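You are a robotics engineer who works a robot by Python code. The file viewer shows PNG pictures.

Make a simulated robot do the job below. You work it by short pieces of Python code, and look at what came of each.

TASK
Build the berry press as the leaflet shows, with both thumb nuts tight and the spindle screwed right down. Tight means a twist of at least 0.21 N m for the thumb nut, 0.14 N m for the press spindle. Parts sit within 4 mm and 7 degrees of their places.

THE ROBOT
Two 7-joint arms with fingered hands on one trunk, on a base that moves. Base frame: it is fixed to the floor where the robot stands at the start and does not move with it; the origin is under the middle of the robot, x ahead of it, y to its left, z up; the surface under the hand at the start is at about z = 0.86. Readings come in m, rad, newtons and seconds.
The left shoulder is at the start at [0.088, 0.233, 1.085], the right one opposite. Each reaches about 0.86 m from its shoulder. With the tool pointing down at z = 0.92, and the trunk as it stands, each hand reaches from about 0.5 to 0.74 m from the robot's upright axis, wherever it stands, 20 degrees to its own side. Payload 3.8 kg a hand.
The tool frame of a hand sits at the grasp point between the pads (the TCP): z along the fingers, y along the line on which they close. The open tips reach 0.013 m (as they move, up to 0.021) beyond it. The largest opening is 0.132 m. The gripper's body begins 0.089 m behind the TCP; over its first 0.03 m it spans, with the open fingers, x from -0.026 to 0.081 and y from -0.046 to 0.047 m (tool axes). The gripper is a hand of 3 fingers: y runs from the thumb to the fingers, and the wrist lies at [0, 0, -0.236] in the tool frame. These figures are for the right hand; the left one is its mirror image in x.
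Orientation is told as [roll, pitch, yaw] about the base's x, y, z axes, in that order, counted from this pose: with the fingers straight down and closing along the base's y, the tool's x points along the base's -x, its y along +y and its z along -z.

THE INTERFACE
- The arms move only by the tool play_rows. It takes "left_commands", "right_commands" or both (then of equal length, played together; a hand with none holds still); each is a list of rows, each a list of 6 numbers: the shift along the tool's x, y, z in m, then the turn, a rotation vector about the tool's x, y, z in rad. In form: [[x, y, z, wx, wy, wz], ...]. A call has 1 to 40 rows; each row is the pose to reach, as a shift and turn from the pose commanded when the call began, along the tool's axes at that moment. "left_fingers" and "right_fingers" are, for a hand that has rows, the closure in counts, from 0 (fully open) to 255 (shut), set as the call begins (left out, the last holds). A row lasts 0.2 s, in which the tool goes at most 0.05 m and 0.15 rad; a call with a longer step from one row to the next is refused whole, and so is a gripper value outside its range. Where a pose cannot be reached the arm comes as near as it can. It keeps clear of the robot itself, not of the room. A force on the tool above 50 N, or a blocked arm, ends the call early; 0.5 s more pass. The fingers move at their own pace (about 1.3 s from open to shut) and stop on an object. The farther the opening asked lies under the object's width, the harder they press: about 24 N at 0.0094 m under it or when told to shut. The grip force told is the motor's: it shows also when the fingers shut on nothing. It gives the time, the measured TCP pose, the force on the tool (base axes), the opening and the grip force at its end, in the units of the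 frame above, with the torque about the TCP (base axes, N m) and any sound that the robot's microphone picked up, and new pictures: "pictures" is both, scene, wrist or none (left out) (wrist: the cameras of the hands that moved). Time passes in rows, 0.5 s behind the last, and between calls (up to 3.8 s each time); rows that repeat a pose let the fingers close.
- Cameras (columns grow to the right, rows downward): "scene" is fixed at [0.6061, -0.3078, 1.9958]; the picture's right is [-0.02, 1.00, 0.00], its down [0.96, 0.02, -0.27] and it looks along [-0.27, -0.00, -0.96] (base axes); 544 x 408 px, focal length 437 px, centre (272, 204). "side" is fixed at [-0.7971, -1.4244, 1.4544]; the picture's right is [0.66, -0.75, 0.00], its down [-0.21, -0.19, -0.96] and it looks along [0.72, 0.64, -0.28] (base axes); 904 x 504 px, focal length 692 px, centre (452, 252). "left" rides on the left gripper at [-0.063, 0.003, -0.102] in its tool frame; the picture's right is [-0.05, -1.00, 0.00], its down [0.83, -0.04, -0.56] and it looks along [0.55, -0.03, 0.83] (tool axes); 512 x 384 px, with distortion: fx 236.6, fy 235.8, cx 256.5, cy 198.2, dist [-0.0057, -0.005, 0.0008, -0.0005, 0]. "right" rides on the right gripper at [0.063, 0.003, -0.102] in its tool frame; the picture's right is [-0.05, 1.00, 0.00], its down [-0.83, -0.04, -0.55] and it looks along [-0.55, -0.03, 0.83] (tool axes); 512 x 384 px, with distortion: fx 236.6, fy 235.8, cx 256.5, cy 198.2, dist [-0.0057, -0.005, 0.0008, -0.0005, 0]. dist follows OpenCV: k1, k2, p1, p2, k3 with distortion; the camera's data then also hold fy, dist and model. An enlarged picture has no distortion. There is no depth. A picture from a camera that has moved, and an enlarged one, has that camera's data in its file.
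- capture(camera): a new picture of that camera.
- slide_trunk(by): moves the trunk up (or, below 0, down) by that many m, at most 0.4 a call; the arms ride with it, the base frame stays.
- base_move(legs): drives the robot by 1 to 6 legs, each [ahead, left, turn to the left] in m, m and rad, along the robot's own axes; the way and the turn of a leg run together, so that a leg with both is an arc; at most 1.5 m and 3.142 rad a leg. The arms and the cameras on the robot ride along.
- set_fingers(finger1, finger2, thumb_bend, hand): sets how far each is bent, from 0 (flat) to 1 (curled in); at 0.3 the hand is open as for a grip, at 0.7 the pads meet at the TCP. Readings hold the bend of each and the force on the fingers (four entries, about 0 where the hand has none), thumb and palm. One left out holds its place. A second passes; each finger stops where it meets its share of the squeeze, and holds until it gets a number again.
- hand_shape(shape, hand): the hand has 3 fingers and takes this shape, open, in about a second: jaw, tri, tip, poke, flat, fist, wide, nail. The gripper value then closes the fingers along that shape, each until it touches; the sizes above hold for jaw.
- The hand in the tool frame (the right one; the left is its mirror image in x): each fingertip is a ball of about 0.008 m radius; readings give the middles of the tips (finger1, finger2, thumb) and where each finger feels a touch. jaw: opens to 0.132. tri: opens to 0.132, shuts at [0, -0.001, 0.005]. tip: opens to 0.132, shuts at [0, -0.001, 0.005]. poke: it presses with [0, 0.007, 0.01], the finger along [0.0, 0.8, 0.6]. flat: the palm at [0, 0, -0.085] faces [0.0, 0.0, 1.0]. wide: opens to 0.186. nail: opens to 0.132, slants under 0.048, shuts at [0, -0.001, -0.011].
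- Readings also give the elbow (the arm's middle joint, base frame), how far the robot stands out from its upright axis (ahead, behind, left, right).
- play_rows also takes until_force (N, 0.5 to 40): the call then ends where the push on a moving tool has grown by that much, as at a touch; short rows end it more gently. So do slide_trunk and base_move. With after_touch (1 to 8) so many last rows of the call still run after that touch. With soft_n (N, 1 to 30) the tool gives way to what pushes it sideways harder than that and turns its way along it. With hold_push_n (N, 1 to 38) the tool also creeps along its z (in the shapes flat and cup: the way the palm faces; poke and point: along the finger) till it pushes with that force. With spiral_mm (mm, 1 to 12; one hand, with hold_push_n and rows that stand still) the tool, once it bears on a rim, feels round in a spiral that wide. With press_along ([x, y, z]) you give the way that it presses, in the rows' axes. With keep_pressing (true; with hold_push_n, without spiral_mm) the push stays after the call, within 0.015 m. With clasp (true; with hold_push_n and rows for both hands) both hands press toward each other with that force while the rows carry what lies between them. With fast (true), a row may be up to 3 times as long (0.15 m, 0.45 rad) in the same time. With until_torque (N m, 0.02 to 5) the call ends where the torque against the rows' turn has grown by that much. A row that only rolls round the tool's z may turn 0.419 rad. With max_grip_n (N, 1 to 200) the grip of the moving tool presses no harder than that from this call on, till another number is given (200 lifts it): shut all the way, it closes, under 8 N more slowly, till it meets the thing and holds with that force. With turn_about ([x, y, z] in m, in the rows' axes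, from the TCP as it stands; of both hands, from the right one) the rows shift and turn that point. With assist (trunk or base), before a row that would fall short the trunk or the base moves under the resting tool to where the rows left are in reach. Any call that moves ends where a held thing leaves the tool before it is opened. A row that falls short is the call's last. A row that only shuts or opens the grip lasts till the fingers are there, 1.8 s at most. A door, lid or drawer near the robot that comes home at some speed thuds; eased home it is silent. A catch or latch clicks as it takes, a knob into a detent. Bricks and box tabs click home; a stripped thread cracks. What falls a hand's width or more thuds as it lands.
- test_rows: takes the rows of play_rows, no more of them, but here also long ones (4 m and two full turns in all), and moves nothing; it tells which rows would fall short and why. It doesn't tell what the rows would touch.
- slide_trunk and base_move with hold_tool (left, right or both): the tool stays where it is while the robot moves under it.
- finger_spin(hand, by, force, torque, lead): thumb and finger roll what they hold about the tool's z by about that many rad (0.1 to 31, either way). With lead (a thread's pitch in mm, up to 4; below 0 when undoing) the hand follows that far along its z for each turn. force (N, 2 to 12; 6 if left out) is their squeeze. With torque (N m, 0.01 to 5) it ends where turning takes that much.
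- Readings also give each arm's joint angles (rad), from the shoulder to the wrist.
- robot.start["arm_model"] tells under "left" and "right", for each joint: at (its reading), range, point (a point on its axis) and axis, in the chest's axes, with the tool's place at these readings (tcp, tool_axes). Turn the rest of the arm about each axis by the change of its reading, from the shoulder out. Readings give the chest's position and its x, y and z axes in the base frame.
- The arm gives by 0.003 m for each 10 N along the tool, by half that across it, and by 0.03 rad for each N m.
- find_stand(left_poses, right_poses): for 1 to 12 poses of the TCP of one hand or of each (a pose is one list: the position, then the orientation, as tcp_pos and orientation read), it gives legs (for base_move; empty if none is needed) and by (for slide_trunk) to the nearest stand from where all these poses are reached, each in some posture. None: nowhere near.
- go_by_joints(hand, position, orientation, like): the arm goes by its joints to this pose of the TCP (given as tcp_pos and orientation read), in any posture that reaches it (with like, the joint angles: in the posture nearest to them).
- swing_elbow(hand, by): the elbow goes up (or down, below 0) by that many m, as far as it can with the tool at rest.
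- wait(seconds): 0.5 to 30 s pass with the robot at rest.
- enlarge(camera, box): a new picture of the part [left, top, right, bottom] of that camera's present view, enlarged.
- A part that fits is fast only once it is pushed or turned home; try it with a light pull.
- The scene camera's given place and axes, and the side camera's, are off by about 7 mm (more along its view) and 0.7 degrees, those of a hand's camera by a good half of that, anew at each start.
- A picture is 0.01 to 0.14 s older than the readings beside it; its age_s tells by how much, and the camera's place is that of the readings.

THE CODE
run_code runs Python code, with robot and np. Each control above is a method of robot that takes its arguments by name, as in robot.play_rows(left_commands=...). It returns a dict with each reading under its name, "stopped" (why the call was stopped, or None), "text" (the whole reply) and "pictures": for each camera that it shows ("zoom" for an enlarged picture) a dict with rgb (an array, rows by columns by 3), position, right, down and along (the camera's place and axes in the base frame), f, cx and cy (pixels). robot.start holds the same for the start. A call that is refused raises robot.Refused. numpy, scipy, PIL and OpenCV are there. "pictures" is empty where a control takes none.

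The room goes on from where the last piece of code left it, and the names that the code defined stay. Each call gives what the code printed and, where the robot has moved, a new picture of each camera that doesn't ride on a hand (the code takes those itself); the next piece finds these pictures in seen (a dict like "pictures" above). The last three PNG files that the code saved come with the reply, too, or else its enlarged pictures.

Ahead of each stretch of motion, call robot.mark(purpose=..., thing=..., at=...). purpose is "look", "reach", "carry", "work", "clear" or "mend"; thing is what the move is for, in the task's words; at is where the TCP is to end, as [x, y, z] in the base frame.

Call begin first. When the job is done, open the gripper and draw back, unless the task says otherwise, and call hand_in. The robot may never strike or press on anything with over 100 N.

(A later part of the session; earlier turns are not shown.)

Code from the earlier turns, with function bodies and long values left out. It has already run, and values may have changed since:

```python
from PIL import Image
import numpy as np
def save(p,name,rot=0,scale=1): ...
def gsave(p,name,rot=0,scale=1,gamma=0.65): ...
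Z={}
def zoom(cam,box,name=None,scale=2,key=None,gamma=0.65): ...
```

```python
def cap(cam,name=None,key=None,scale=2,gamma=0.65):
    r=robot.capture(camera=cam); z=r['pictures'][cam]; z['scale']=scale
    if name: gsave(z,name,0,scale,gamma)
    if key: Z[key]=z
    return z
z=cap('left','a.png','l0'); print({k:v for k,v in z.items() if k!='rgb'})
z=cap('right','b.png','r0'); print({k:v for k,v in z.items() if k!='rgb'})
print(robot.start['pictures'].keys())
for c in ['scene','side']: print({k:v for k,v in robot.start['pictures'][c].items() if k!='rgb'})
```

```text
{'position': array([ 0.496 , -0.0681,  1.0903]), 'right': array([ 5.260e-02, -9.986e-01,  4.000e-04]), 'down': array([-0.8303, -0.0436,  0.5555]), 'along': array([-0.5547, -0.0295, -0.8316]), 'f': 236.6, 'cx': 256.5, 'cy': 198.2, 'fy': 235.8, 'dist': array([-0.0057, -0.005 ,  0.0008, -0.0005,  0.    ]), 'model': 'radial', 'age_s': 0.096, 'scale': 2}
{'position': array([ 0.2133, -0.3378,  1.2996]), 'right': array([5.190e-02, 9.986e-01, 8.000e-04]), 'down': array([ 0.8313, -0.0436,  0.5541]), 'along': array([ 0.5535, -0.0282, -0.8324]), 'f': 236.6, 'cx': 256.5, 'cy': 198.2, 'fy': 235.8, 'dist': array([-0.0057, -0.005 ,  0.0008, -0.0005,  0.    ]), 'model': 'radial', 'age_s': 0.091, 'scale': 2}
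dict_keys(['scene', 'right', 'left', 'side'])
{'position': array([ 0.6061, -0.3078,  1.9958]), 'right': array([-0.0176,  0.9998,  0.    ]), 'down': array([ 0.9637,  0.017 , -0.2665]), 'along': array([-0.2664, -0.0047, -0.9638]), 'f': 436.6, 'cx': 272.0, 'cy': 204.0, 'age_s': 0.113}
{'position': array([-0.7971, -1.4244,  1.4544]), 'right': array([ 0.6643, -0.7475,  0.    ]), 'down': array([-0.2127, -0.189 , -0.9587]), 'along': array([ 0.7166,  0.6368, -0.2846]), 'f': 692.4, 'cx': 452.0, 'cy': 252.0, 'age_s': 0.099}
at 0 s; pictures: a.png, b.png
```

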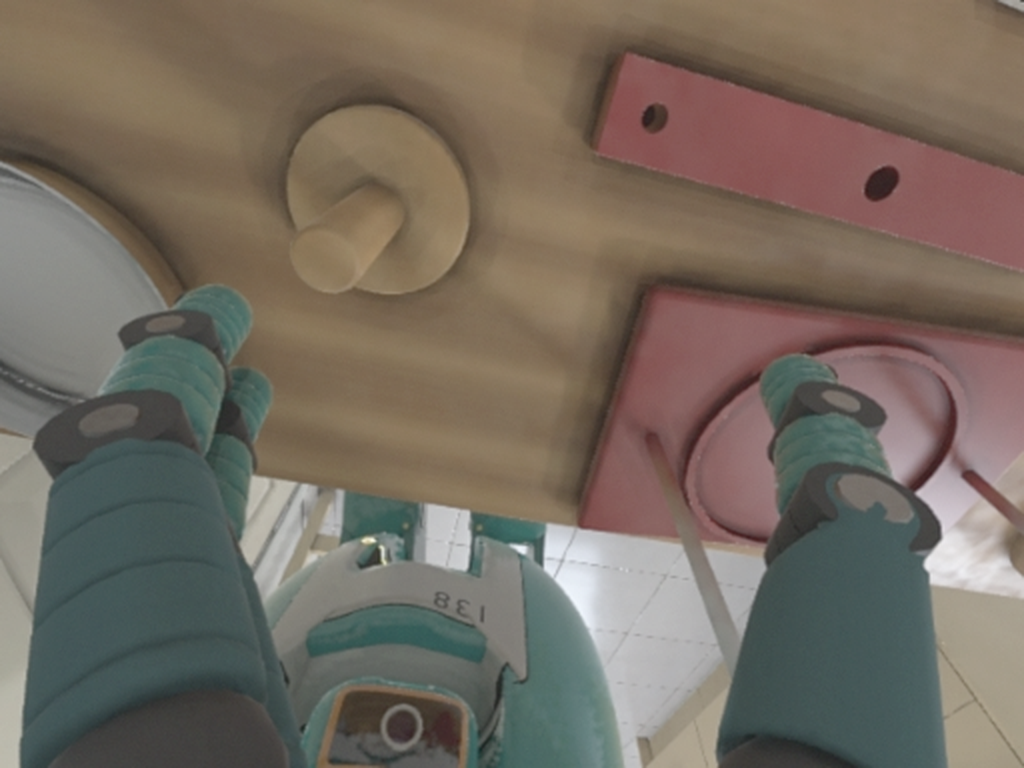

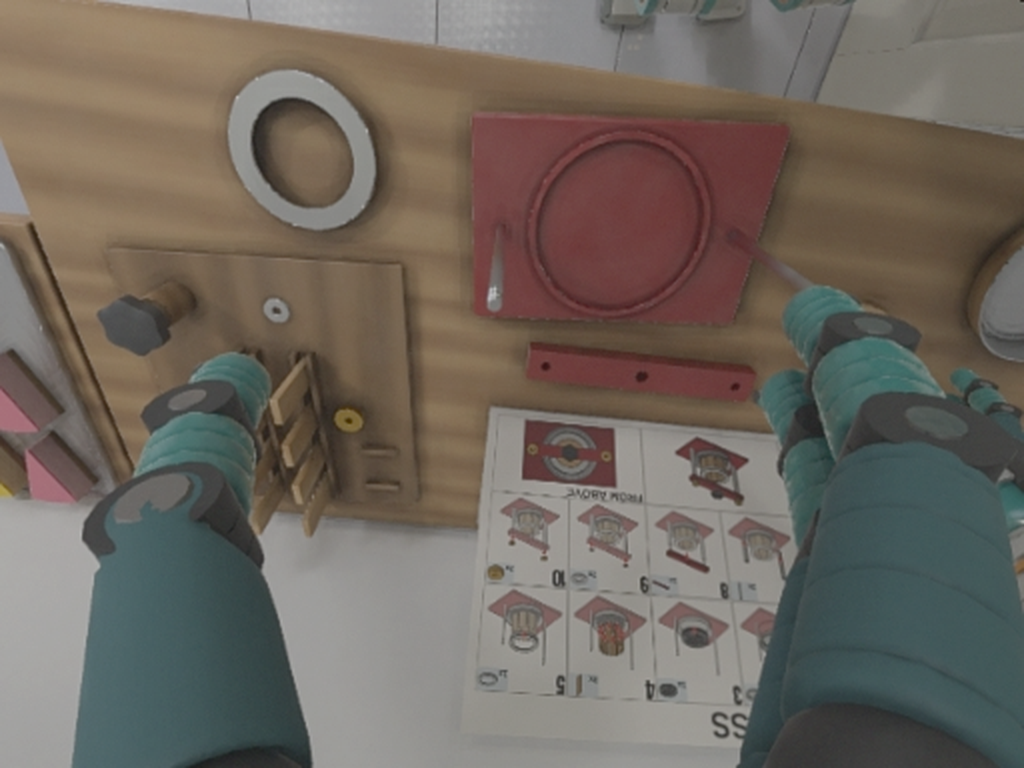

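```python
z=zoom('right',[225,40,405,210],'a.png',2,'r0_base'); print({k:v for k,v in z.items() if k!='rgb'})
zoom('right',[30,20,230,270],'b.png',2,'r0_board')
zoom('left',[280,10,512,280],'c.png',2,'l0_base')
```

```text
{'position': array([ 0.2133, -0.3378,  1.2996]), 'right': array([5.190e-02, 9.986e-01, 8.000e-04]), 'down': array([ 0.8313, -0.0436,  0.5541]), 'along': array([ 0.5535, -0.0282, -0.8324]), 'f': 527.0, 'cx': 123.9, 'cy': 357.5, 'age_s': 0.091, 'scale': 2}
at 0 s; pictures: a.png, b.png, c.png
```

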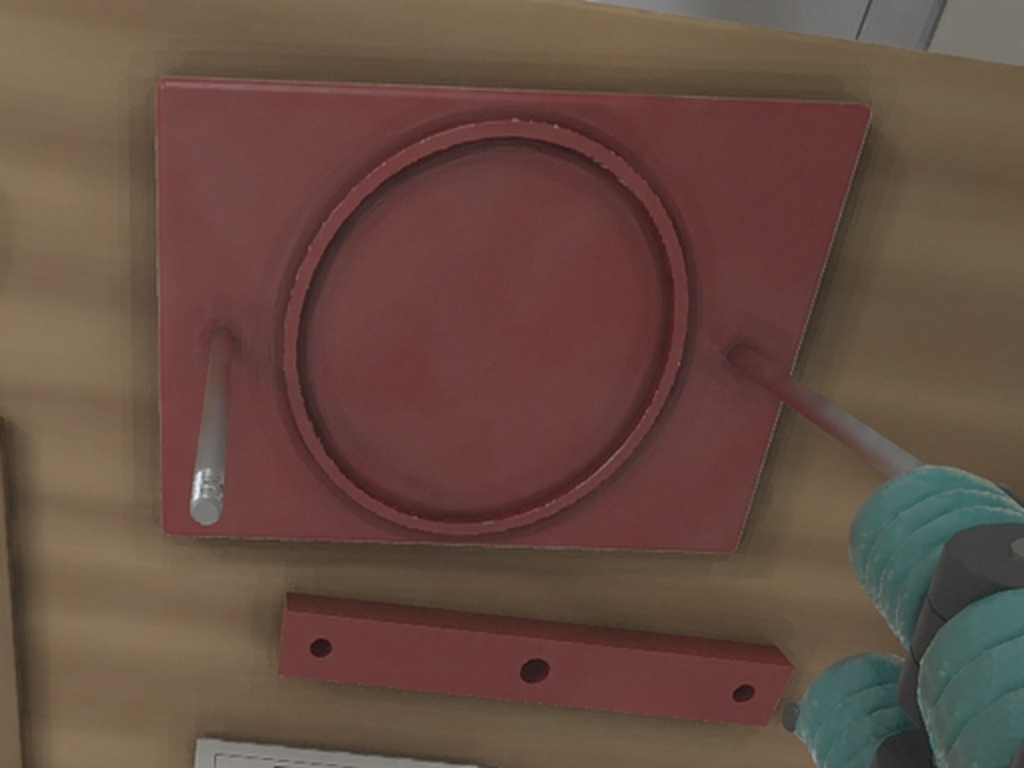

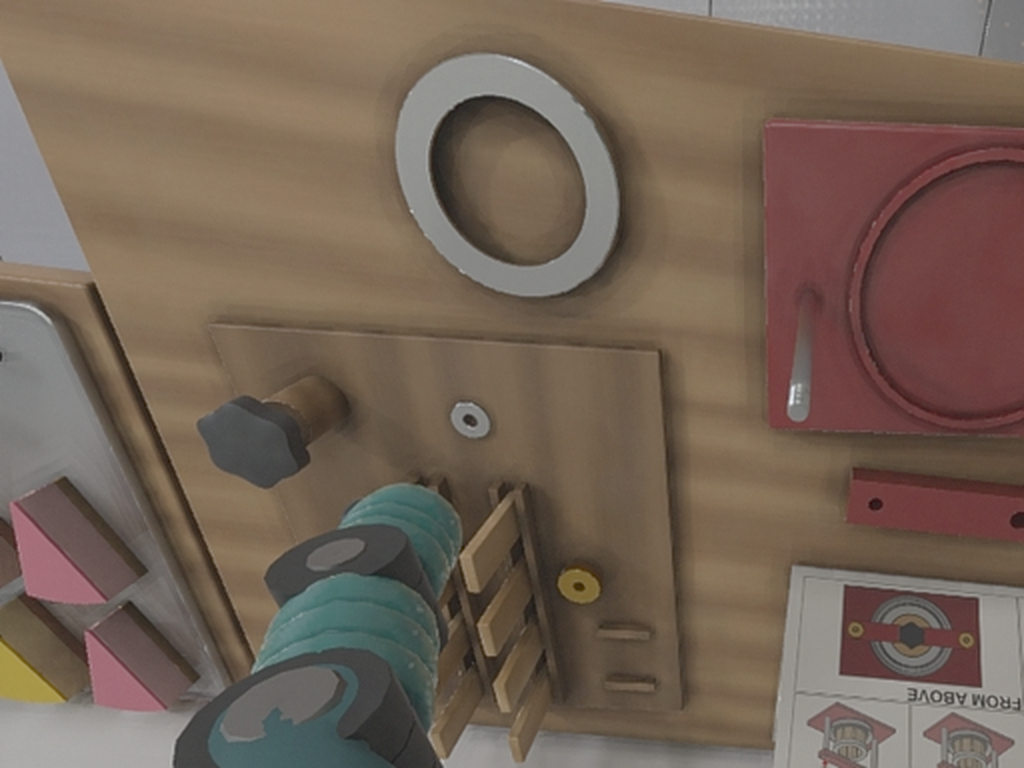

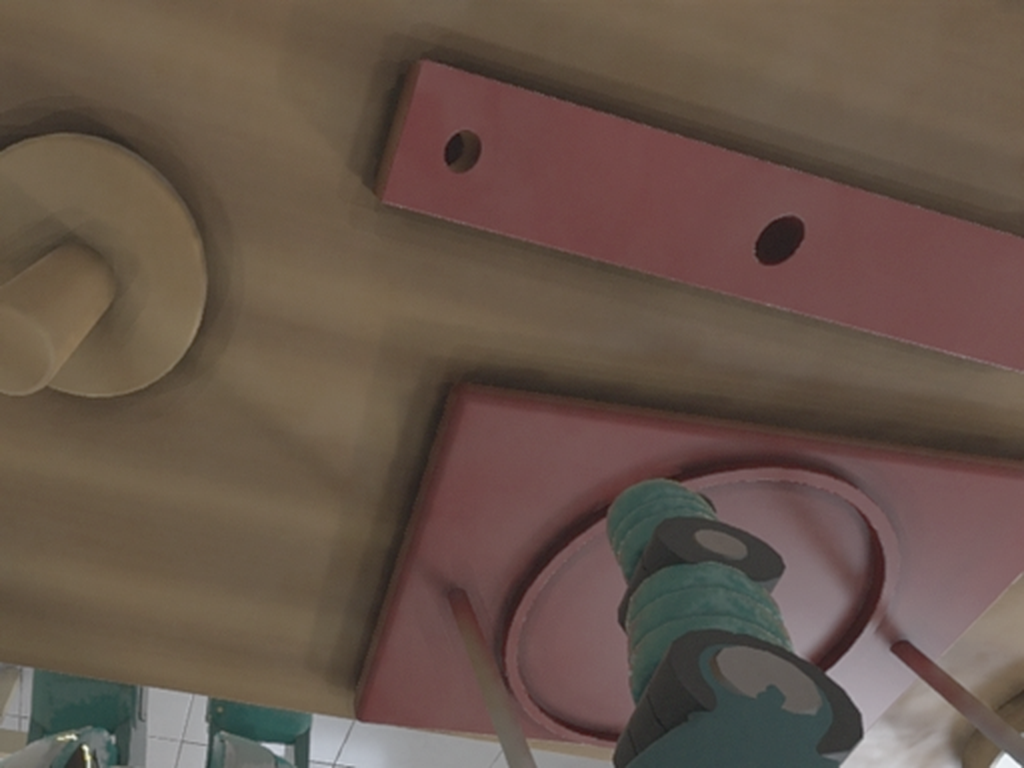

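```python
import cv2
from scipy.spatial.transform import Rotation as Rot
from scipy.optimize import least_squares
np.set_printoptions(precision=4,suppress=True,linewidth=160)
CAMOF={}
def camname(key):
    if key in CAMOF: return CAMOF[key]
    return {'s':'scene','d':'side','l':'left','r':'right'}[key[0]]
CORR={c:np.zeros(6) for c in ['scene','side','left','right']}
def campose(key,corr=None):
    z=Z[key]; c=(corr or CORR)[camname(key)]
    R=np.stack([z['right'],z['down'],z['along']],1)
    U,_,Vt=np.linalg.svd(R); R=U@Vt
    p=np.array(z['position'])+R@c[:3]
    return p,R@Rot.from_rotvec(c[3:]).as_matrix()
def proj(key,P,corr=None):
    z=Z[key]; p,R=campose(key,corr); P=np.atleast_2d(P)
    q=(P-p)@R; x=q[:,0]/q[:,2]; y=q[:,1]/q[:,2]
    if 'dist' in z:
        k1,k2,p1,p2,k3=z['dist']; r2=x*x+y*y; f=1+k1*r2+k2*r2*r2
        x,y=x*f+2*p1*x*y+p2*(r2+2*x*x), y*f+p1*(r2+2*y*y)+2*p2*x*y
    s=z['scale']
    return np.stack([(z['f']*x+z['cx'])*s,(z.get('fy',z['f'])*y+z['cy'])*s],1)
def ray(key,u,v):
    z=Z[key]; p,R=campose(key); s=z['scale']
    x=(u/s-z['cx'])/z['f']; y=(v/s-z['cy'])/z.get('fy',z['f'])
    if 'dist' in z:
        x,y=cv2.undistortPoints(np.array([[[x,y]]]),np.eye(3),np.array(z['dist'])).ravel()
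    d=R@np.array([x,y,1]); return p,d/np.linalg.norm(d)
def onz(key,u,v,h):
    p,d=ray(key,u,v); return p+d*(h-p[2])/d[2]
def tri(obs):
    A=np.zeros((3,3)); b=np.zeros(3)
    for k,(u,v) in obs.items():
        p,d=ray(k,u,v); M=np.eye(3)-np.outer(d,d); A+=M; b+=M@p
    return np.linalg.solve(A,b)
OBS={
'bhR':{'s_base':(319,629),'d_base':(906,398),'r0_base':(321,648)},
'bhC':{'s_base':(580,680),'d_base':(773,344),'r0_base':(535,671),'l0_base':(779,240)},
'bhL':{'s_base':(844,731),'d_base':(652,295),'r0_base':(743,693),'l0_base':(462,151)},
'pRt':{'s_base':(219,144),'d_base':(745,101),'r0_base':(206,511)},
'pLt':{'s_base':(815,204),'d_base':(447,19)},
'pRb':{'s_base':(234,272),'d_base':(752,501),'r0_base':(221,338),'l0_base':(898,648)},
'pLb':{'s_base':(746,323),'d_base':(461,390),'r0_base':(740,355),'l0_base':(458,596)},
'w1':{'s_ring':(584,673),'d_board':(330,527),'d_ring':(748,316),'r0_board':(470,420)},
'n1':{'s_board':(801,346),'r0_board':(579,586)},
'n2':{'s_board':(421,143),'d_board':(652,496),'d_ring':(1103,282)},
'w2':{'s_board':(389,401),'d_board':(793,467),'d_ring':(1256,250)},
'sl1':{'s_board':(120,315),'d_board':(891,121)},
'sl2':{'s_board':(58,573),'d_board':(1020,78)},
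'bc1':{'s_ring':(133,445),'d_ring':(1018,527),'r0_board':(210,324),'d_board':(577,721)},
'bc2':{'s_ring':(1030,562),'d_ring':(341,261),'r0_board':(660,351)},
'bc3':{'s_board':(75,712),'d_board':(1168,464)},
'plt':{'l0':(324,261),'d_pan':(703,279),'d_base':(427,146)},
'beam_c1':{'s_base':(896,696),'d_base':(603,293),'l0_base':(383,203)},
'beam_c2':{'s_base':(283,577),'d_base':(902,415)},
}
SAMEZ=[['bhR','bhC','bhL','beam_c1','beam_c2'],['pRt','pLt'],['pRb','pLb'],['w1','w2'],['n1','n2'],['sl1','sl2'],['bc1','bc2','bc3']]
VERT=[('pRt','pRb'),('pLt','pLb')]
KNOWN={}   # name -> (xyz, sigma xyz)
PT={}
def bundle(verbose=True):
    names=list(OBS); cams=list(CORR)
    x0=np.concatenate([np.concatenate([CORR[c] for c in cams])]+[PT[n] if n in PT else (KNOWN[n][0] if n in KNOWN else tri(OBS[n])) for n in names])
    def res(x,rep=False):
        corr={c:x[6*i:6*i+6] for i,c in enumerate(cams)}
        P={n:x[24+3*i:27+3*i] for i,n in enumerate(names)}
        r=[]
        for c in cams:
            s=np.array([.005,.005,.008,.008,.008,.008]) if c in('scene','side') else np.array([.003,.003,.004,.005,.005,.005])
            r+=list(corr[c]/s)
        for n in names:
            for k,uv in OBS[n].items():
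                e=proj(k,P[n],corr)[0]-uv[:2]
                dist=np.linalg.norm(P[n]-Z[k]['position']); fpx=Z[k]['f']*Z[k]['scale']
                sig=np.hypot(1.5,0.0003*fpx/dist)*(uv[2] if len(uv)>2 else 1)
                r+=list(e/sig)
                if rep and np.linalg.norm(e/sig)>2: print('  res',n,k,e.round(1),'mm',(e/fpx*dist*1000).round(1))
            if n in KNOWN: r+=list((P[n]-KNOWN[n][0])/KNOWN[n][1])
        for g in SAMEZ:
            g=[n for n in g if n in P]
            for n in g[1:]: r.append((P[n][2]-P[g[0]][2])/0.0002)
        for a,b in VERT: r+=list((P[a]-P[b])[:2]/0.0003)
        return np.array(r)
    s=least_squares(res,x0,loss='soft_l1',x_scale=0.001)
    for i,c in enumerate(cams): CORR[c]=s.x[6*i:6*i+6]
    cov=np.linalg.pinv(s.jac.T@s.jac); sd=np.sqrt(np.diag(cov))
    for i,n in enumerate(names):
        PT[n]=s.x[24+3*i:27+3*i]
        if verbose is True or (verbose and n in verbose): print(n,PT[n],(sd[24+3*i:27+3*i]*1000).round(1))
    res(s.x,True)
    for c in cams: print(c,CORR[c])
    print('cost',s.cost)
bundle()
```

```text
bhR [ 0.4547 -0.3194  0.8786] [2.6 2.4 3. ]
bhC [ 0.4723 -0.2207  0.8786] [2.6 2.4 3. ]
bhL [ 0.4894 -0.1218  0.8785] [2.7 2.6 3. ]
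pRt [ 0.3152 -0.3552  1.0516] [2.4 2.3 2.6]
pLt [ 0.3326 -0.1554  1.0516] [2.5 2.4 2.6]
pRb [ 0.3152 -0.3552  0.8776] [2.4 2.3 3. ]
pLb [ 0.3325 -0.1553  0.8776] [2.5 2.4 3. ]
w1 [ 0.3836 -0.5783  0.871 ] [2.5 2.8 3. ]
n1 [ 0.5093 -0.5349  0.8831] [2.7 2.8 3. ]
n2 [ 0.4484 -0.6594  0.8831] [2.7 3.  3. ]
w2 [ 0.5275 -0.6649  0.8711] [2.8 3.1 3. ]
sl1 [ 0.5139 -0.7013  1.0032] [2.8 3.2 2.7]
sl2 [ 0.5836 -0.7096  1.0032] [2.9 3.3 2.7]
bc1 [ 0.3164 -0.7179  0.8666] [2.6 3.2 3. ]
bc2 [ 0.3473 -0.4503  0.8666] [2.5 2.5 3. ]
bc3 [ 0.6225 -0.7533  0.8666] [3.1 3.5 3. ]
plt [ 0.4467 -0.0096  0.9429] [2.7 2.8 3. ]
beam_c1 [ 0.4755 -0.1017  0.8786] [2.7 2.6 3. ]
beam_c2 [ 0.4352 -0.3336  0.8786] [2.5 2.4 3. ]
scene [-0.0055 -0.008  -0.0075  0.0036 -0.0027  0.0005]
side [-0.001  -0.0009  0.0046 -0.0023  0.0022  0.0064]
left [-0.0013 -0.001  -0.0004  0.0027  0.0012 -0.0058]
right [-0.0006 -0.0003  0.0017  0.0045 -0.0046 -0.002 ]
cost 11.721196717865551
at 0 s; pictures: none, as the robot has not moved
```

```python
def circ(key,uvs,h):
    P=np.array([onz(key,u,v,h) for u,v in uvs])[:,:2]
    A=np.c_[2*P,np.ones(len(P))]; s=np.linalg.lstsq(A,(P**2).sum(1),rcond=None)[0]
    c=s[:2]; r=np.sqrt(s[2]+c@c); return c,r,(np.linalg.norm(P-c,axis=1)-r)*1000
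def height(key,u,v,xy):
    p,d=ray(key,u,v); t=(np.array(xy[:2])-p[:2])@d[:2]/(d[:2]@d[:2]); return p+t*d
print('beam bottom',height('d_base',902,455,PT['beam_c2']),height('d_base',603,331,PT['beam_c1']))
print('board bottom',height('d_ring',1018,553,PT['bc1']),height('d_ring',341,284,PT['bc2']))
print('base corners',[onz('s_base',*uv,0.8776) for uv in [(197,67),(818,126),(795,545),(148,479)]])
print('base bottom',height('d_base',638,600,onz('s_base',197,67,0.8776)))
for h in [0.8776,0.882,0.884]:
    print(h,'ring out',circ('s_base',[(293,297),(495,108),(686,295),(485,490),(352,158),(632,433),(348,434)],h))
    print(h,'ring out d',circ('d_base',[(426,435),(600,380),(776,432),(600,495)],h))
    print(h,'ring in',circ('s_base',[(306,297),(495,121),(673,295),(485,476)],h))
# floor disc
for h in [0.876,0.878,0.88,0.882]:
    print(h,'floor',circ('s_floor',[(247,460),(490,226),(767,530),(520,762),(305,300),(700,350),(340,672),(700,695)],h), circ('d_pan',[(562,292),(730,240),(897,276),(800,322),(640,325)],h))
for h in [0.872,0.874,0.876]:
    print(h,'hoop',circ('s_ring',[(643,250),(845,60),(1031,235),(830,431)],h),circ('d_ring',[(85,390),(290,308),(492,385),(290,468)],h),circ('s_ring',[(701,250),(843,112),(974,237),(830,373)],h))
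for h in [0.885,0.89,0.895]:
    print(h,'pan',circ('s_pan',[(511,305),(560,383),(650,448),(755,472),(860,448),(920,395),(949,333),(720,16)],h),circ('d_pan',[(405,342),(445,356),(466,382),(440,413),(380,437),(330,447)],h))
```

```text
beam bottom [ 0.4354 -0.3338  0.8595] [ 0.4753 -0.1014  0.859 ]
board bottom [ 0.3163 -0.7178  0.8592] [ 0.3475 -0.4506  0.8589]
base corners [array([ 0.2313, -0.3721,  0.8776]), array([ 0.2517, -0.1249,  0.8776]), array([ 0.4192, -0.1382,  0.8776]), array([ 0.3981, -0.3861,  0.8776])]
base bottom [ 0.2307 -0.3715  0.8624]
0.8776 ring out (array([ 0.3234, -0.2554]), np.float64(0.07704929518866677), array([-0.625 , -0.0989,  0.0717, -0.3285,  0.3214, -0.0032,  0.6556]))
0.8776 ring out d (array([ 0.3308, -0.2483]), np.float64(0.07672050723627091), array([ 0.8371, -0.8643,  0.8271, -0.8182]))
0.8776 ring in (array([ 0.3232, -0.2551]), np.float64(0.07155349644720818), array([ 0.1403, -0.1407,  0.1412, -0.1414]))
0.882 ring out (array([ 0.3244, -0.2556]), np.float64(0.076748619883573), array([-0.6225, -0.0985,  0.0714, -0.3272,  0.3202, -0.0032,  0.6531]))
0.882 ring out d (array([ 0.3222, -0.2572]), np.float64(0.0761348415438174), array([ 0.8307, -0.8577,  0.8207, -0.8119]))
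0.882 ring in (array([ 0.3243, -0.2553]), np.float64(0.07127426781413512), array([ 0.1398, -0.1402,  0.1407, -0.1409]))
0.884 ring out (array([ 0.3249, -0.2557]), np.float64(0.07661194929034809), array([-0.6214, -0.0983,  0.0713, -0.3266,  0.3196, -0.0032,  0.6519]))
0.884 ring out d (array([ 0.3183, -0.2613]), np.float64(0.07586862986543104), array([ 0.8278, -0.8547,  0.8179, -0.8091]))
0.884 ring in (array([ 0.3248, -0.2554]), np.float64(0.07114734570819146), array([ 0.1396, -0.1399,  0.1404, -0.1406]))
0.876 floor (array([0.6008, 0.1539]), np.float64(0.05851683900226028), array([ 0.1116,  0.3201,  0.5417,  0.3083,  0.4458, -1.1817, -0.8937,  0.3222])) (array([0.6112, 0.1634]), np.float64(0.05922815986038715), array([-0.2836,  0.2223, -0.2109,  0.0751,  0.1952]))
0.878 floor (array([0.6008, 0.153 ]), np.float64(0.05841318849773692), array([ 0.1114,  0.3195,  0.5408,  0.3078,  0.445 , -1.1796, -0.8921,  0.3216])) (array([0.6063, 0.1579]), np.float64(0.05902321360622841), array([-0.2826,  0.2216, -0.2101,  0.0749,  0.1945]))
0.88 floor (array([0.6008, 0.1522]), np.float64(0.05830953799321172), array([ 0.1112,  0.319 ,  0.5398,  0.3073,  0.4442, -1.1775, -0.8905,  0.3211])) (array([0.6015, 0.1524]), np.float64(0.058818267352072205), array([-0.2817,  0.2208, -0.2094,  0.0746,  0.1938]))
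0.882 floor (array([0.6008, 0.1514]), np.float64(0.0582058874886928), array([ 0.111 ,  0.3184,  0.5388,  0.3067,  0.4434, -1.1754, -0.8889,  0.3205])) (array([0.5966, 0.147 ]), np.float64(0.05861332109791857), array([-0.2807,  0.22  , -0.2087,  0.0743,  0.1932]))
0.872 hoop (array([ 0.2517, -0.5122]), np.float64(0.05816524484307996), array([-0.0345,  0.0347, -0.0347,  0.0345])) (array([ 0.253 , -0.5111]), np.float64(0.05859815239416435), array([-0.2666,  0.2589, -0.2703,  0.2755])) (array([ 0.2512, -0.5121]), np.float64(0.040931448097594796), array([-0.0271,  0.0264, -0.0267,  0.0274]))
0.874 hoop (array([ 0.2524, -0.5118]), np.float64(0.05806258081134807), array([-0.0344,  0.0346, -0.0346,  0.0344])) (array([ 0.2494, -0.5143]), np.float64(0.05839677975778572), array([-0.2657,  0.258 , -0.2693,  0.2746])) (array([ 0.2518, -0.5117]), np.float64(0.04085920242068375), array([-0.0271,  0.0264, -0.0267,  0.0273]))
0.876 hoop (array([ 0.253 , -0.5115]), np.float64(0.05795991677961636), array([-0.0344,  0.0346, -0.0346,  0.0343])) (array([ 0.2458, -0.5174]), np.float64(0.05819540712141678), array([-0.2648,  0.2571, -0.2684,  0.2737])) (array([ 0.2524, -0.5114]), np.float64(0.040786956743770524), array([-0.027 ,  0.0263, -0.0266,  0.0273]))
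0.885 pan (array([0.3909, 0.1634]), np.float64(0.07707585658479943), array([ 0.1914,  0.0002, -0.4405, -0.1713,  0.6623,  0.3046, -0.6023,  0.0482])) (array([0.3926, 0.1619]), np.float64(0.07520124973892799), array([ 0.1114,  0.0317, -0.3304,  0.0013,  0.6656, -0.4849]))
0.89 pan (array([0.3918, 0.1612]), np.float64(0.0767318042696194), array([ 0.1905,  0.0002, -0.4385, -0.1705,  0.6594,  0.3032, -0.5997,  0.048 ])) (array([0.3822, 0.148 ]), np.float64(0.07454041550138828), array([ 0.1104,  0.0314, -0.3275,  0.0013,  0.6598, -0.4806]))
0.895 pan (array([0.3927, 0.1591]), np.float64(0.07638775195443953), array([ 0.1897,  0.0002, -0.4366, -0.1697,  0.6564,  0.3019, -0.597 ,  0.0477])) (array([0.3718, 0.1341]), np.float64(0.07387958126384583), array([ 0.1094,  0.0311, -0.3246,  0.0013,  0.6539, -0.4764]))
at 0 s; pictures: none, as the robot has not moved
```

```python
z1=zoom('side',[385,150,545,295],'a.png',1.5,'d_leaf')
z2=zoom('scene',[215,280,455,408],'b.png',2,'s_leaf')
```

```text
at 0 s; pictures: a.png, b.png
```

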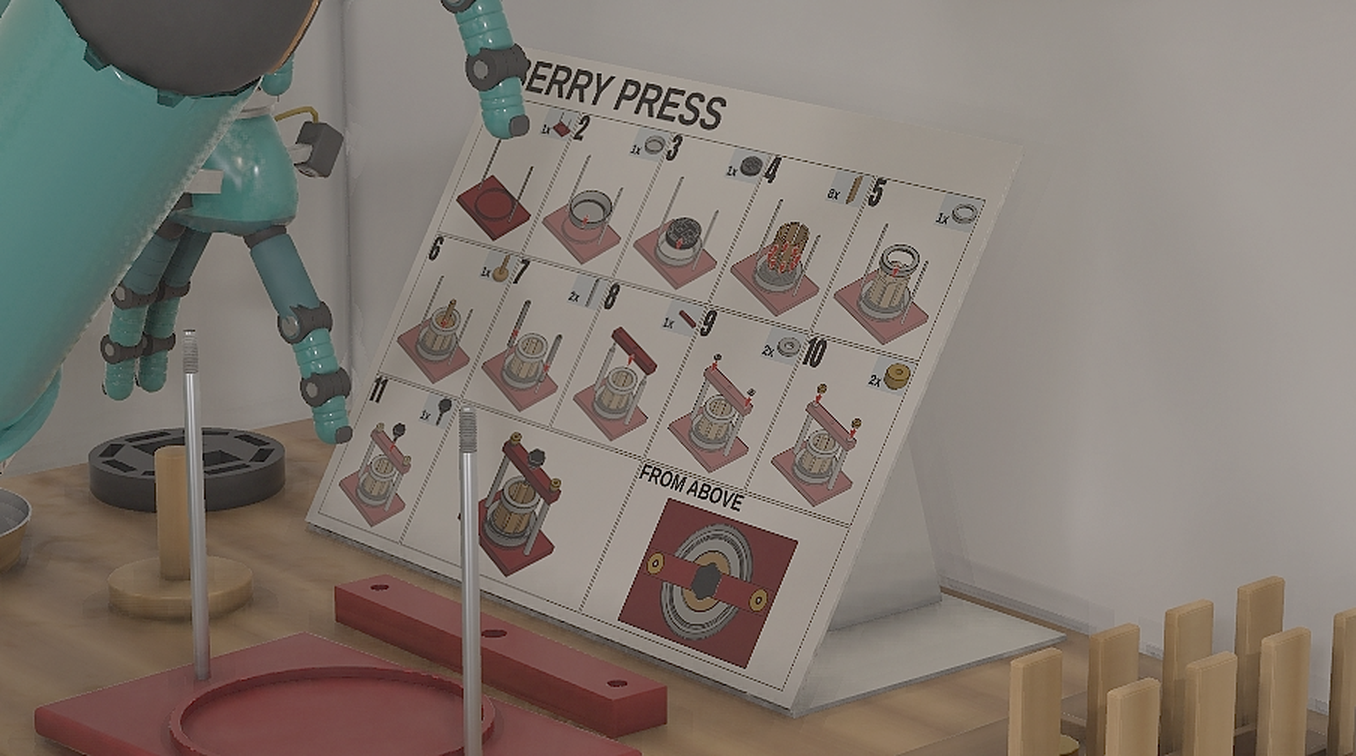

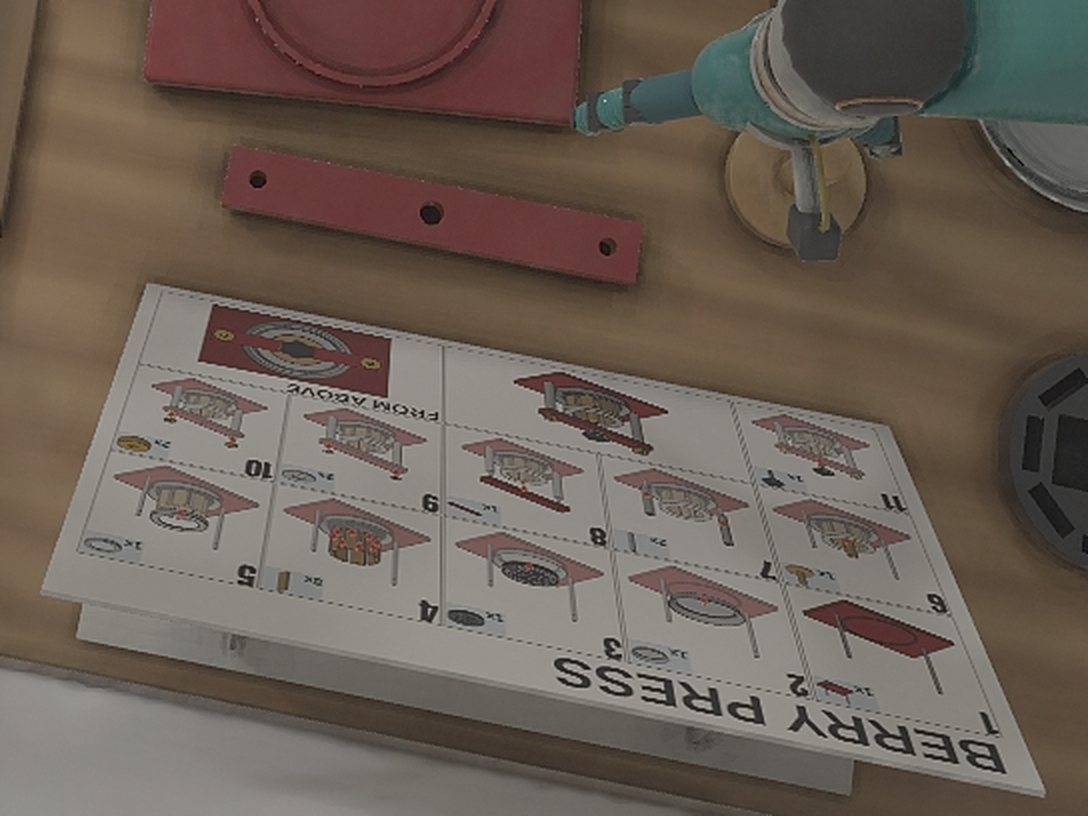

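```python
OBS['lfBR']={'s_leaf':(146,283),'d_leaf':(789,707)}
OBS['lfBL']={'s_leaf':(890,425),'d_leaf':(306,521)}
OBS['lfTR']={'s_leaf':(41,590),'d_leaf':(1021,145)}
SAMEZ.append(['lfBR','lfBL'])
bundle(['lfBR','lfBL','lfTR','pRt','pLt'])
def rect(key,O,ex,ey,w,h,ppm):
    us,vs=np.meshgrid(np.arange(int(w*ppm)),np.arange(int(h*ppm)))
    P=O+((us.ravel()+.5)/ppm)[:,None]*ex+((vs.ravel()+.5)/ppm)[:,None]*ey
    uv=proj(key,P)/Z[key]['scale']-0.5
    im=cv2.remap(np.asarray(Z[key]['rgb']).astype(np.uint8),uv[:,0].reshape(us.shape).astype(np.float32),uv[:,1].reshape(us.shape).astype(np.float32),cv2.INTER_CUBIC)
    return im
ex=PT['lfBR']-PT['lfBL']; W=np.linalg.norm(ex); ex/=W
ey=PT['lfBR']-PT['lfTR']; H=np.linalg.norm(ey); ey/=H
O=PT['lfBL']-ey*H; print(W,H,O)
zoom('side',[425,160,535,222],'t.png',1.5,'d_leaf2')
zoom('scene',[285,300,385,375],'t.png',2,'s_leaf2')
for k,n in [('d_leaf2','a.png'),('s_leaf2','b.png')]:
    im=rect(k,O+ex*0.15+ey*0.03,ex,ey,0.17,0.1,7000); gsave({'rgb':im},n)
im=rect('d_leaf',O,ex,ey,W,H,3500); gsave({'rgb':im},'c.png')
```

```text
pRt [ 0.3152 -0.3551  1.0516] [2.3 2.2 2.6]
pLt [ 0.3327 -0.1553  1.0517] [2.5 2.4 2.6]
lfBR [ 0.5123 -0.3814  0.8648] [2.7 2.6 3.1]
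lfBL [0.5835 0.0335 0.8648] [3.1 3.2 3.2]
lfTR [ 0.6603 -0.4061  1.1247] [3.  2.7 2.7]
scene [-0.005  -0.0076 -0.0073  0.004  -0.0031  0.001 ]
side [-0.0007 -0.0002  0.0048 -0.0019  0.002   0.0067]
left [-0.0013 -0.0008 -0.0005  0.0031  0.0011 -0.0057]
right [-0.0005 -0.0002  0.0016  0.0046 -0.0049 -0.0015]
cost 12.970900307525397
0.4209598626461628 0.3001201504733117 [0.7315 0.0088 1.1247]
at 0 s; pictures: a.png, b.png, c.png
```

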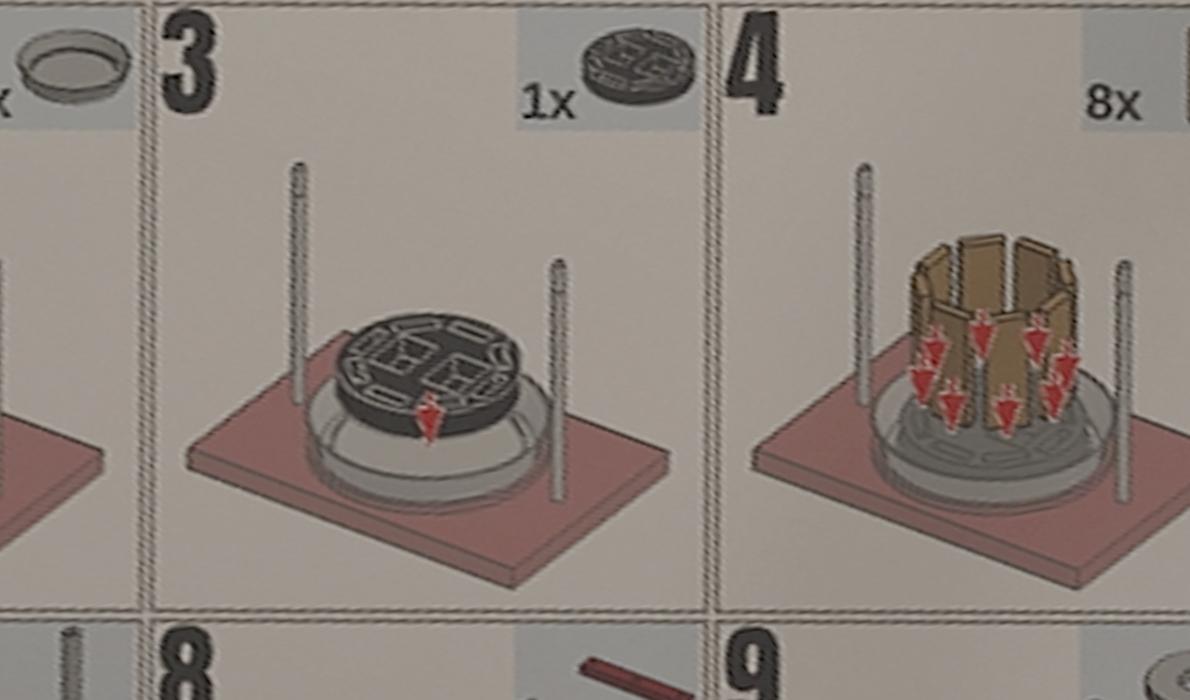

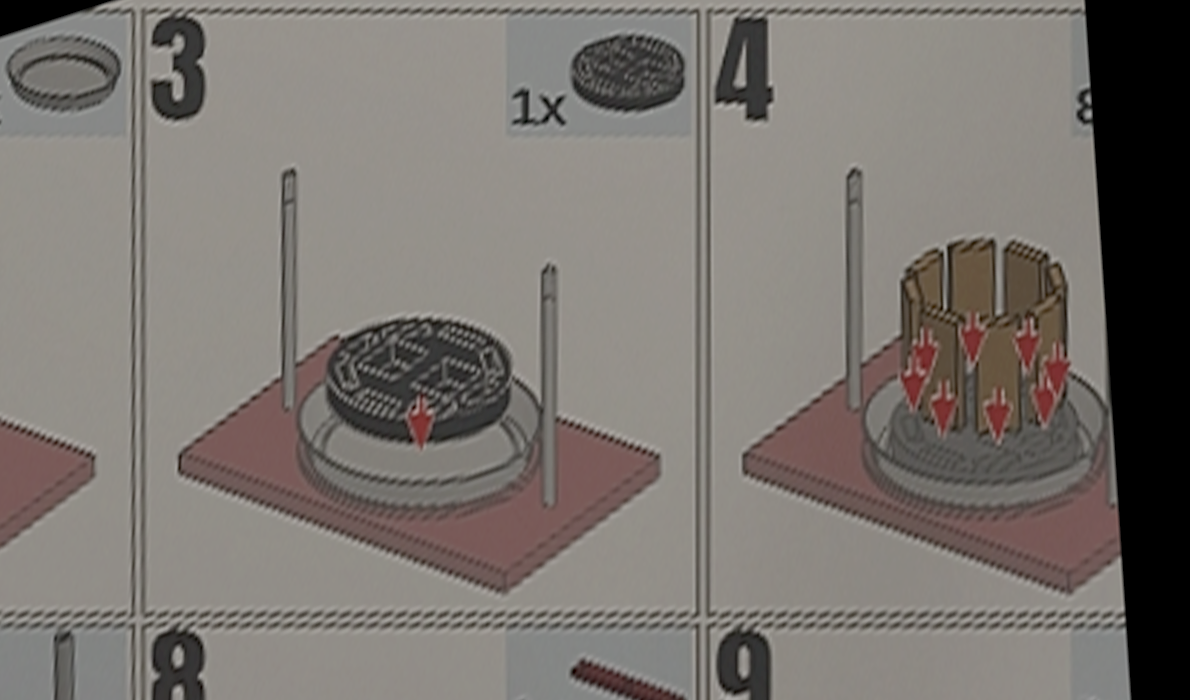

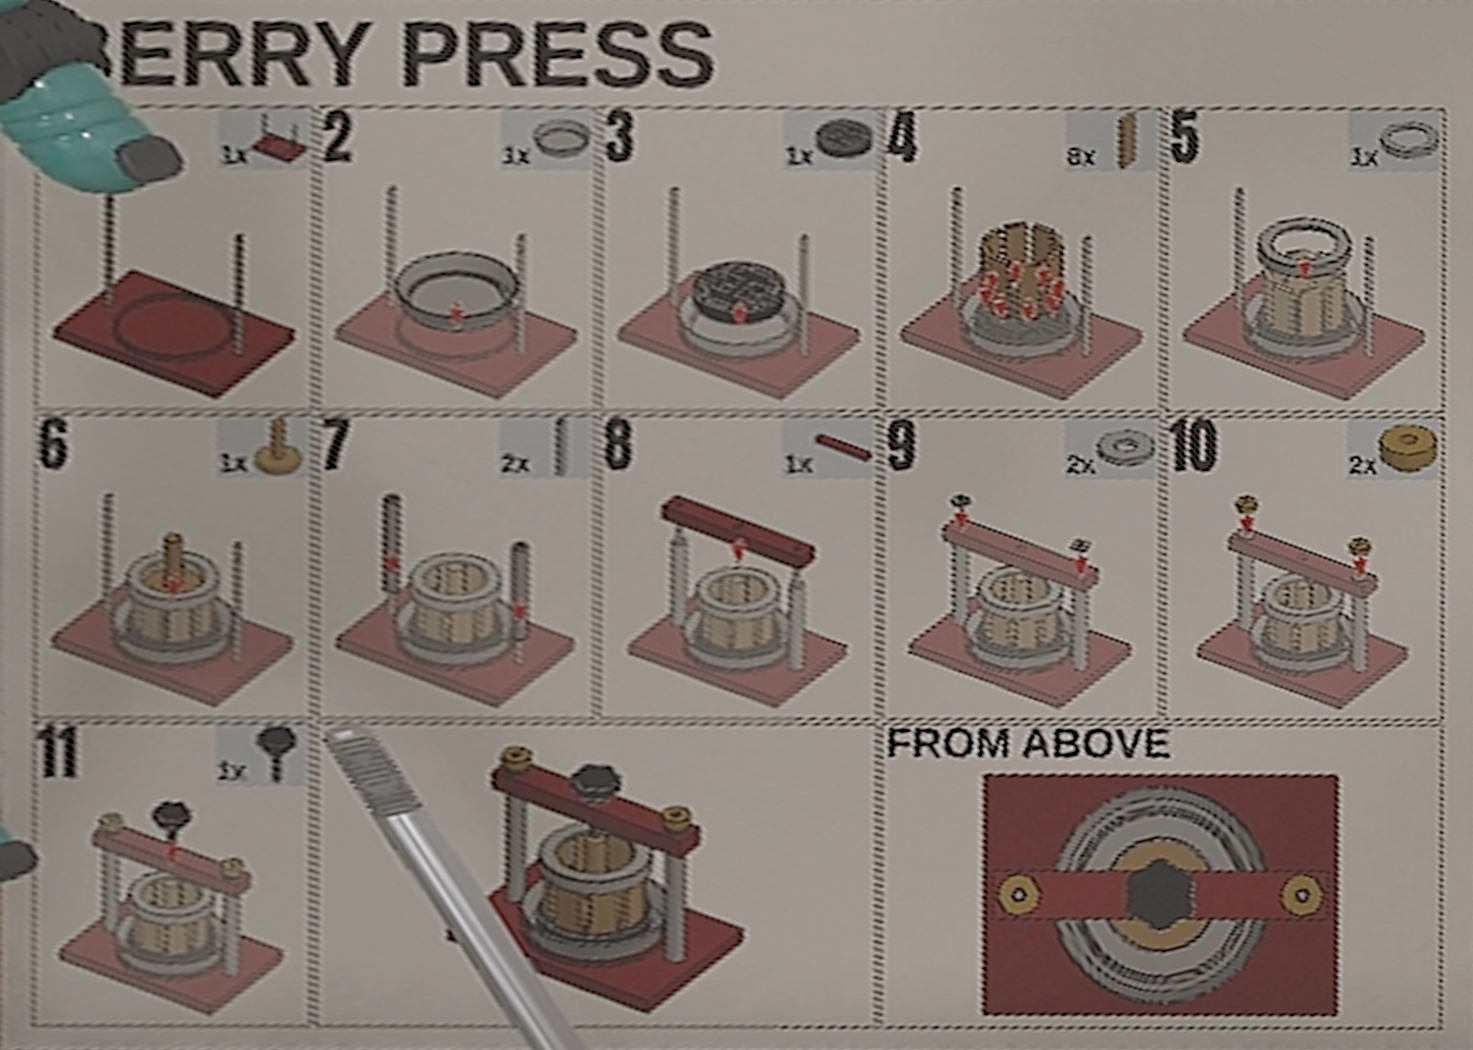

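```python
h=0.880
slots=[[(463,252),(591,279),(588,319),(460,291)],[(637,309),(719,421),(690,442),(606,331)],[(695,464),(737,473),(726,604),(684,595)],[(677,614),(701,648),(600,723),(574,688)],[(423,663),(554,691),(551,733),(420,704)],[(323,536),(405,650),(375,673),(292,558)],[(289,376),(330,385),(317,515),(276,506)],[(416,261),(439,295),(340,366),(315,332)]]
SC=[]
for s in slots:
    P=np.array([onz('s_floor',u,v,h) for u,v in s]); c=P.mean(0); SC.append(c)
    print(c,[round(np.linalg.norm(P[i]-P[(i+1)%4])*1000,1) for i in range(4)])
SC=np.array(SC); fc=SC.mean(0); print('centre',fc,'R',np.linalg.norm(SC-fc,axis=1),np.degrees(np.arctan2((SC-fc)[:,1],(SC-fc)[:,0])))
for s in [[(365,373),(483,398),(468,567),(348,541)],[(545,412),(664,437),(650,607),(530,581)]]:
    P=np.array([onz('s_floor',u,v,h) for u,v in s]); c=P.mean(0)
    print(c,[round(np.linalg.norm(P[i]-P[(i+1)%4])*1000,1) for i in range(4)])
print('bridge',np.linalg.norm(onz('s_floor',483,398,h)-onz('s_floor',545,412,h)))
zoom('scene',[120,240,190,293],'a.png',2,'s_st1')
zoom('scene',[115,285,185,338],'b.png',2,'s_st2')
zoom('side',[520,255,610,320],'c.png',1.5,'d_st')
```

```text
[0.5555 0.161  0.88  ] [np.float64(29.3), np.float64(9.1), np.float64(29.3), np.float64(8.9)]
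[0.5751 0.1903 0.88  ] [np.float64(29.3), np.float64(8.5), np.float64(29.3), np.float64(9.1)]
[0.6097 0.1973 0.88  ] [np.float64(9.5), np.float64(29.1), np.float64(9.4), np.float64(29.1)]
[0.639  0.1778 0.88  ] [np.float64(8.6), np.float64(29.4), np.float64(8.9), np.float64(29.7)]
[0.6459 0.1433 0.88  ] [np.float64(29.3), np.float64(9.1), np.float64(29.3), np.float64(8.9)]
[0.6263 0.114  0.88  ] [np.float64(29.3), np.float64(8.8), np.float64(29.5), np.float64(8.9)]
[0.5919 0.1068 0.88  ] [np.float64(9.4), np.float64(29.1), np.float64(9.3), np.float64(29.2)]
[0.5624 0.1265 0.88  ] [np.float64(8.8), np.float64(29.1), np.float64(9.0), np.float64(29.5)]
centre [0.6007 0.1521 0.88  ] R [0.0461 0.046  0.0461 0.0461 0.046  0.0459 0.0462 0.0461] [ 168.9298  123.8634   78.8365   33.9045  -11.1109  -56.0921 -101.0138 -146.1762]
[0.5968 0.132  0.88  ] [np.float64(26.9), np.float64(37.7), np.float64(27.1), np.float64(37.6)]
[0.6047 0.1723 0.88  ] [np.float64(27.0), np.float64(37.8), np.float64(27.0), np.float64(37.7)]
bridge 0.014113114438407891
at 0 s; pictures: a.png, b.png, c.png
```

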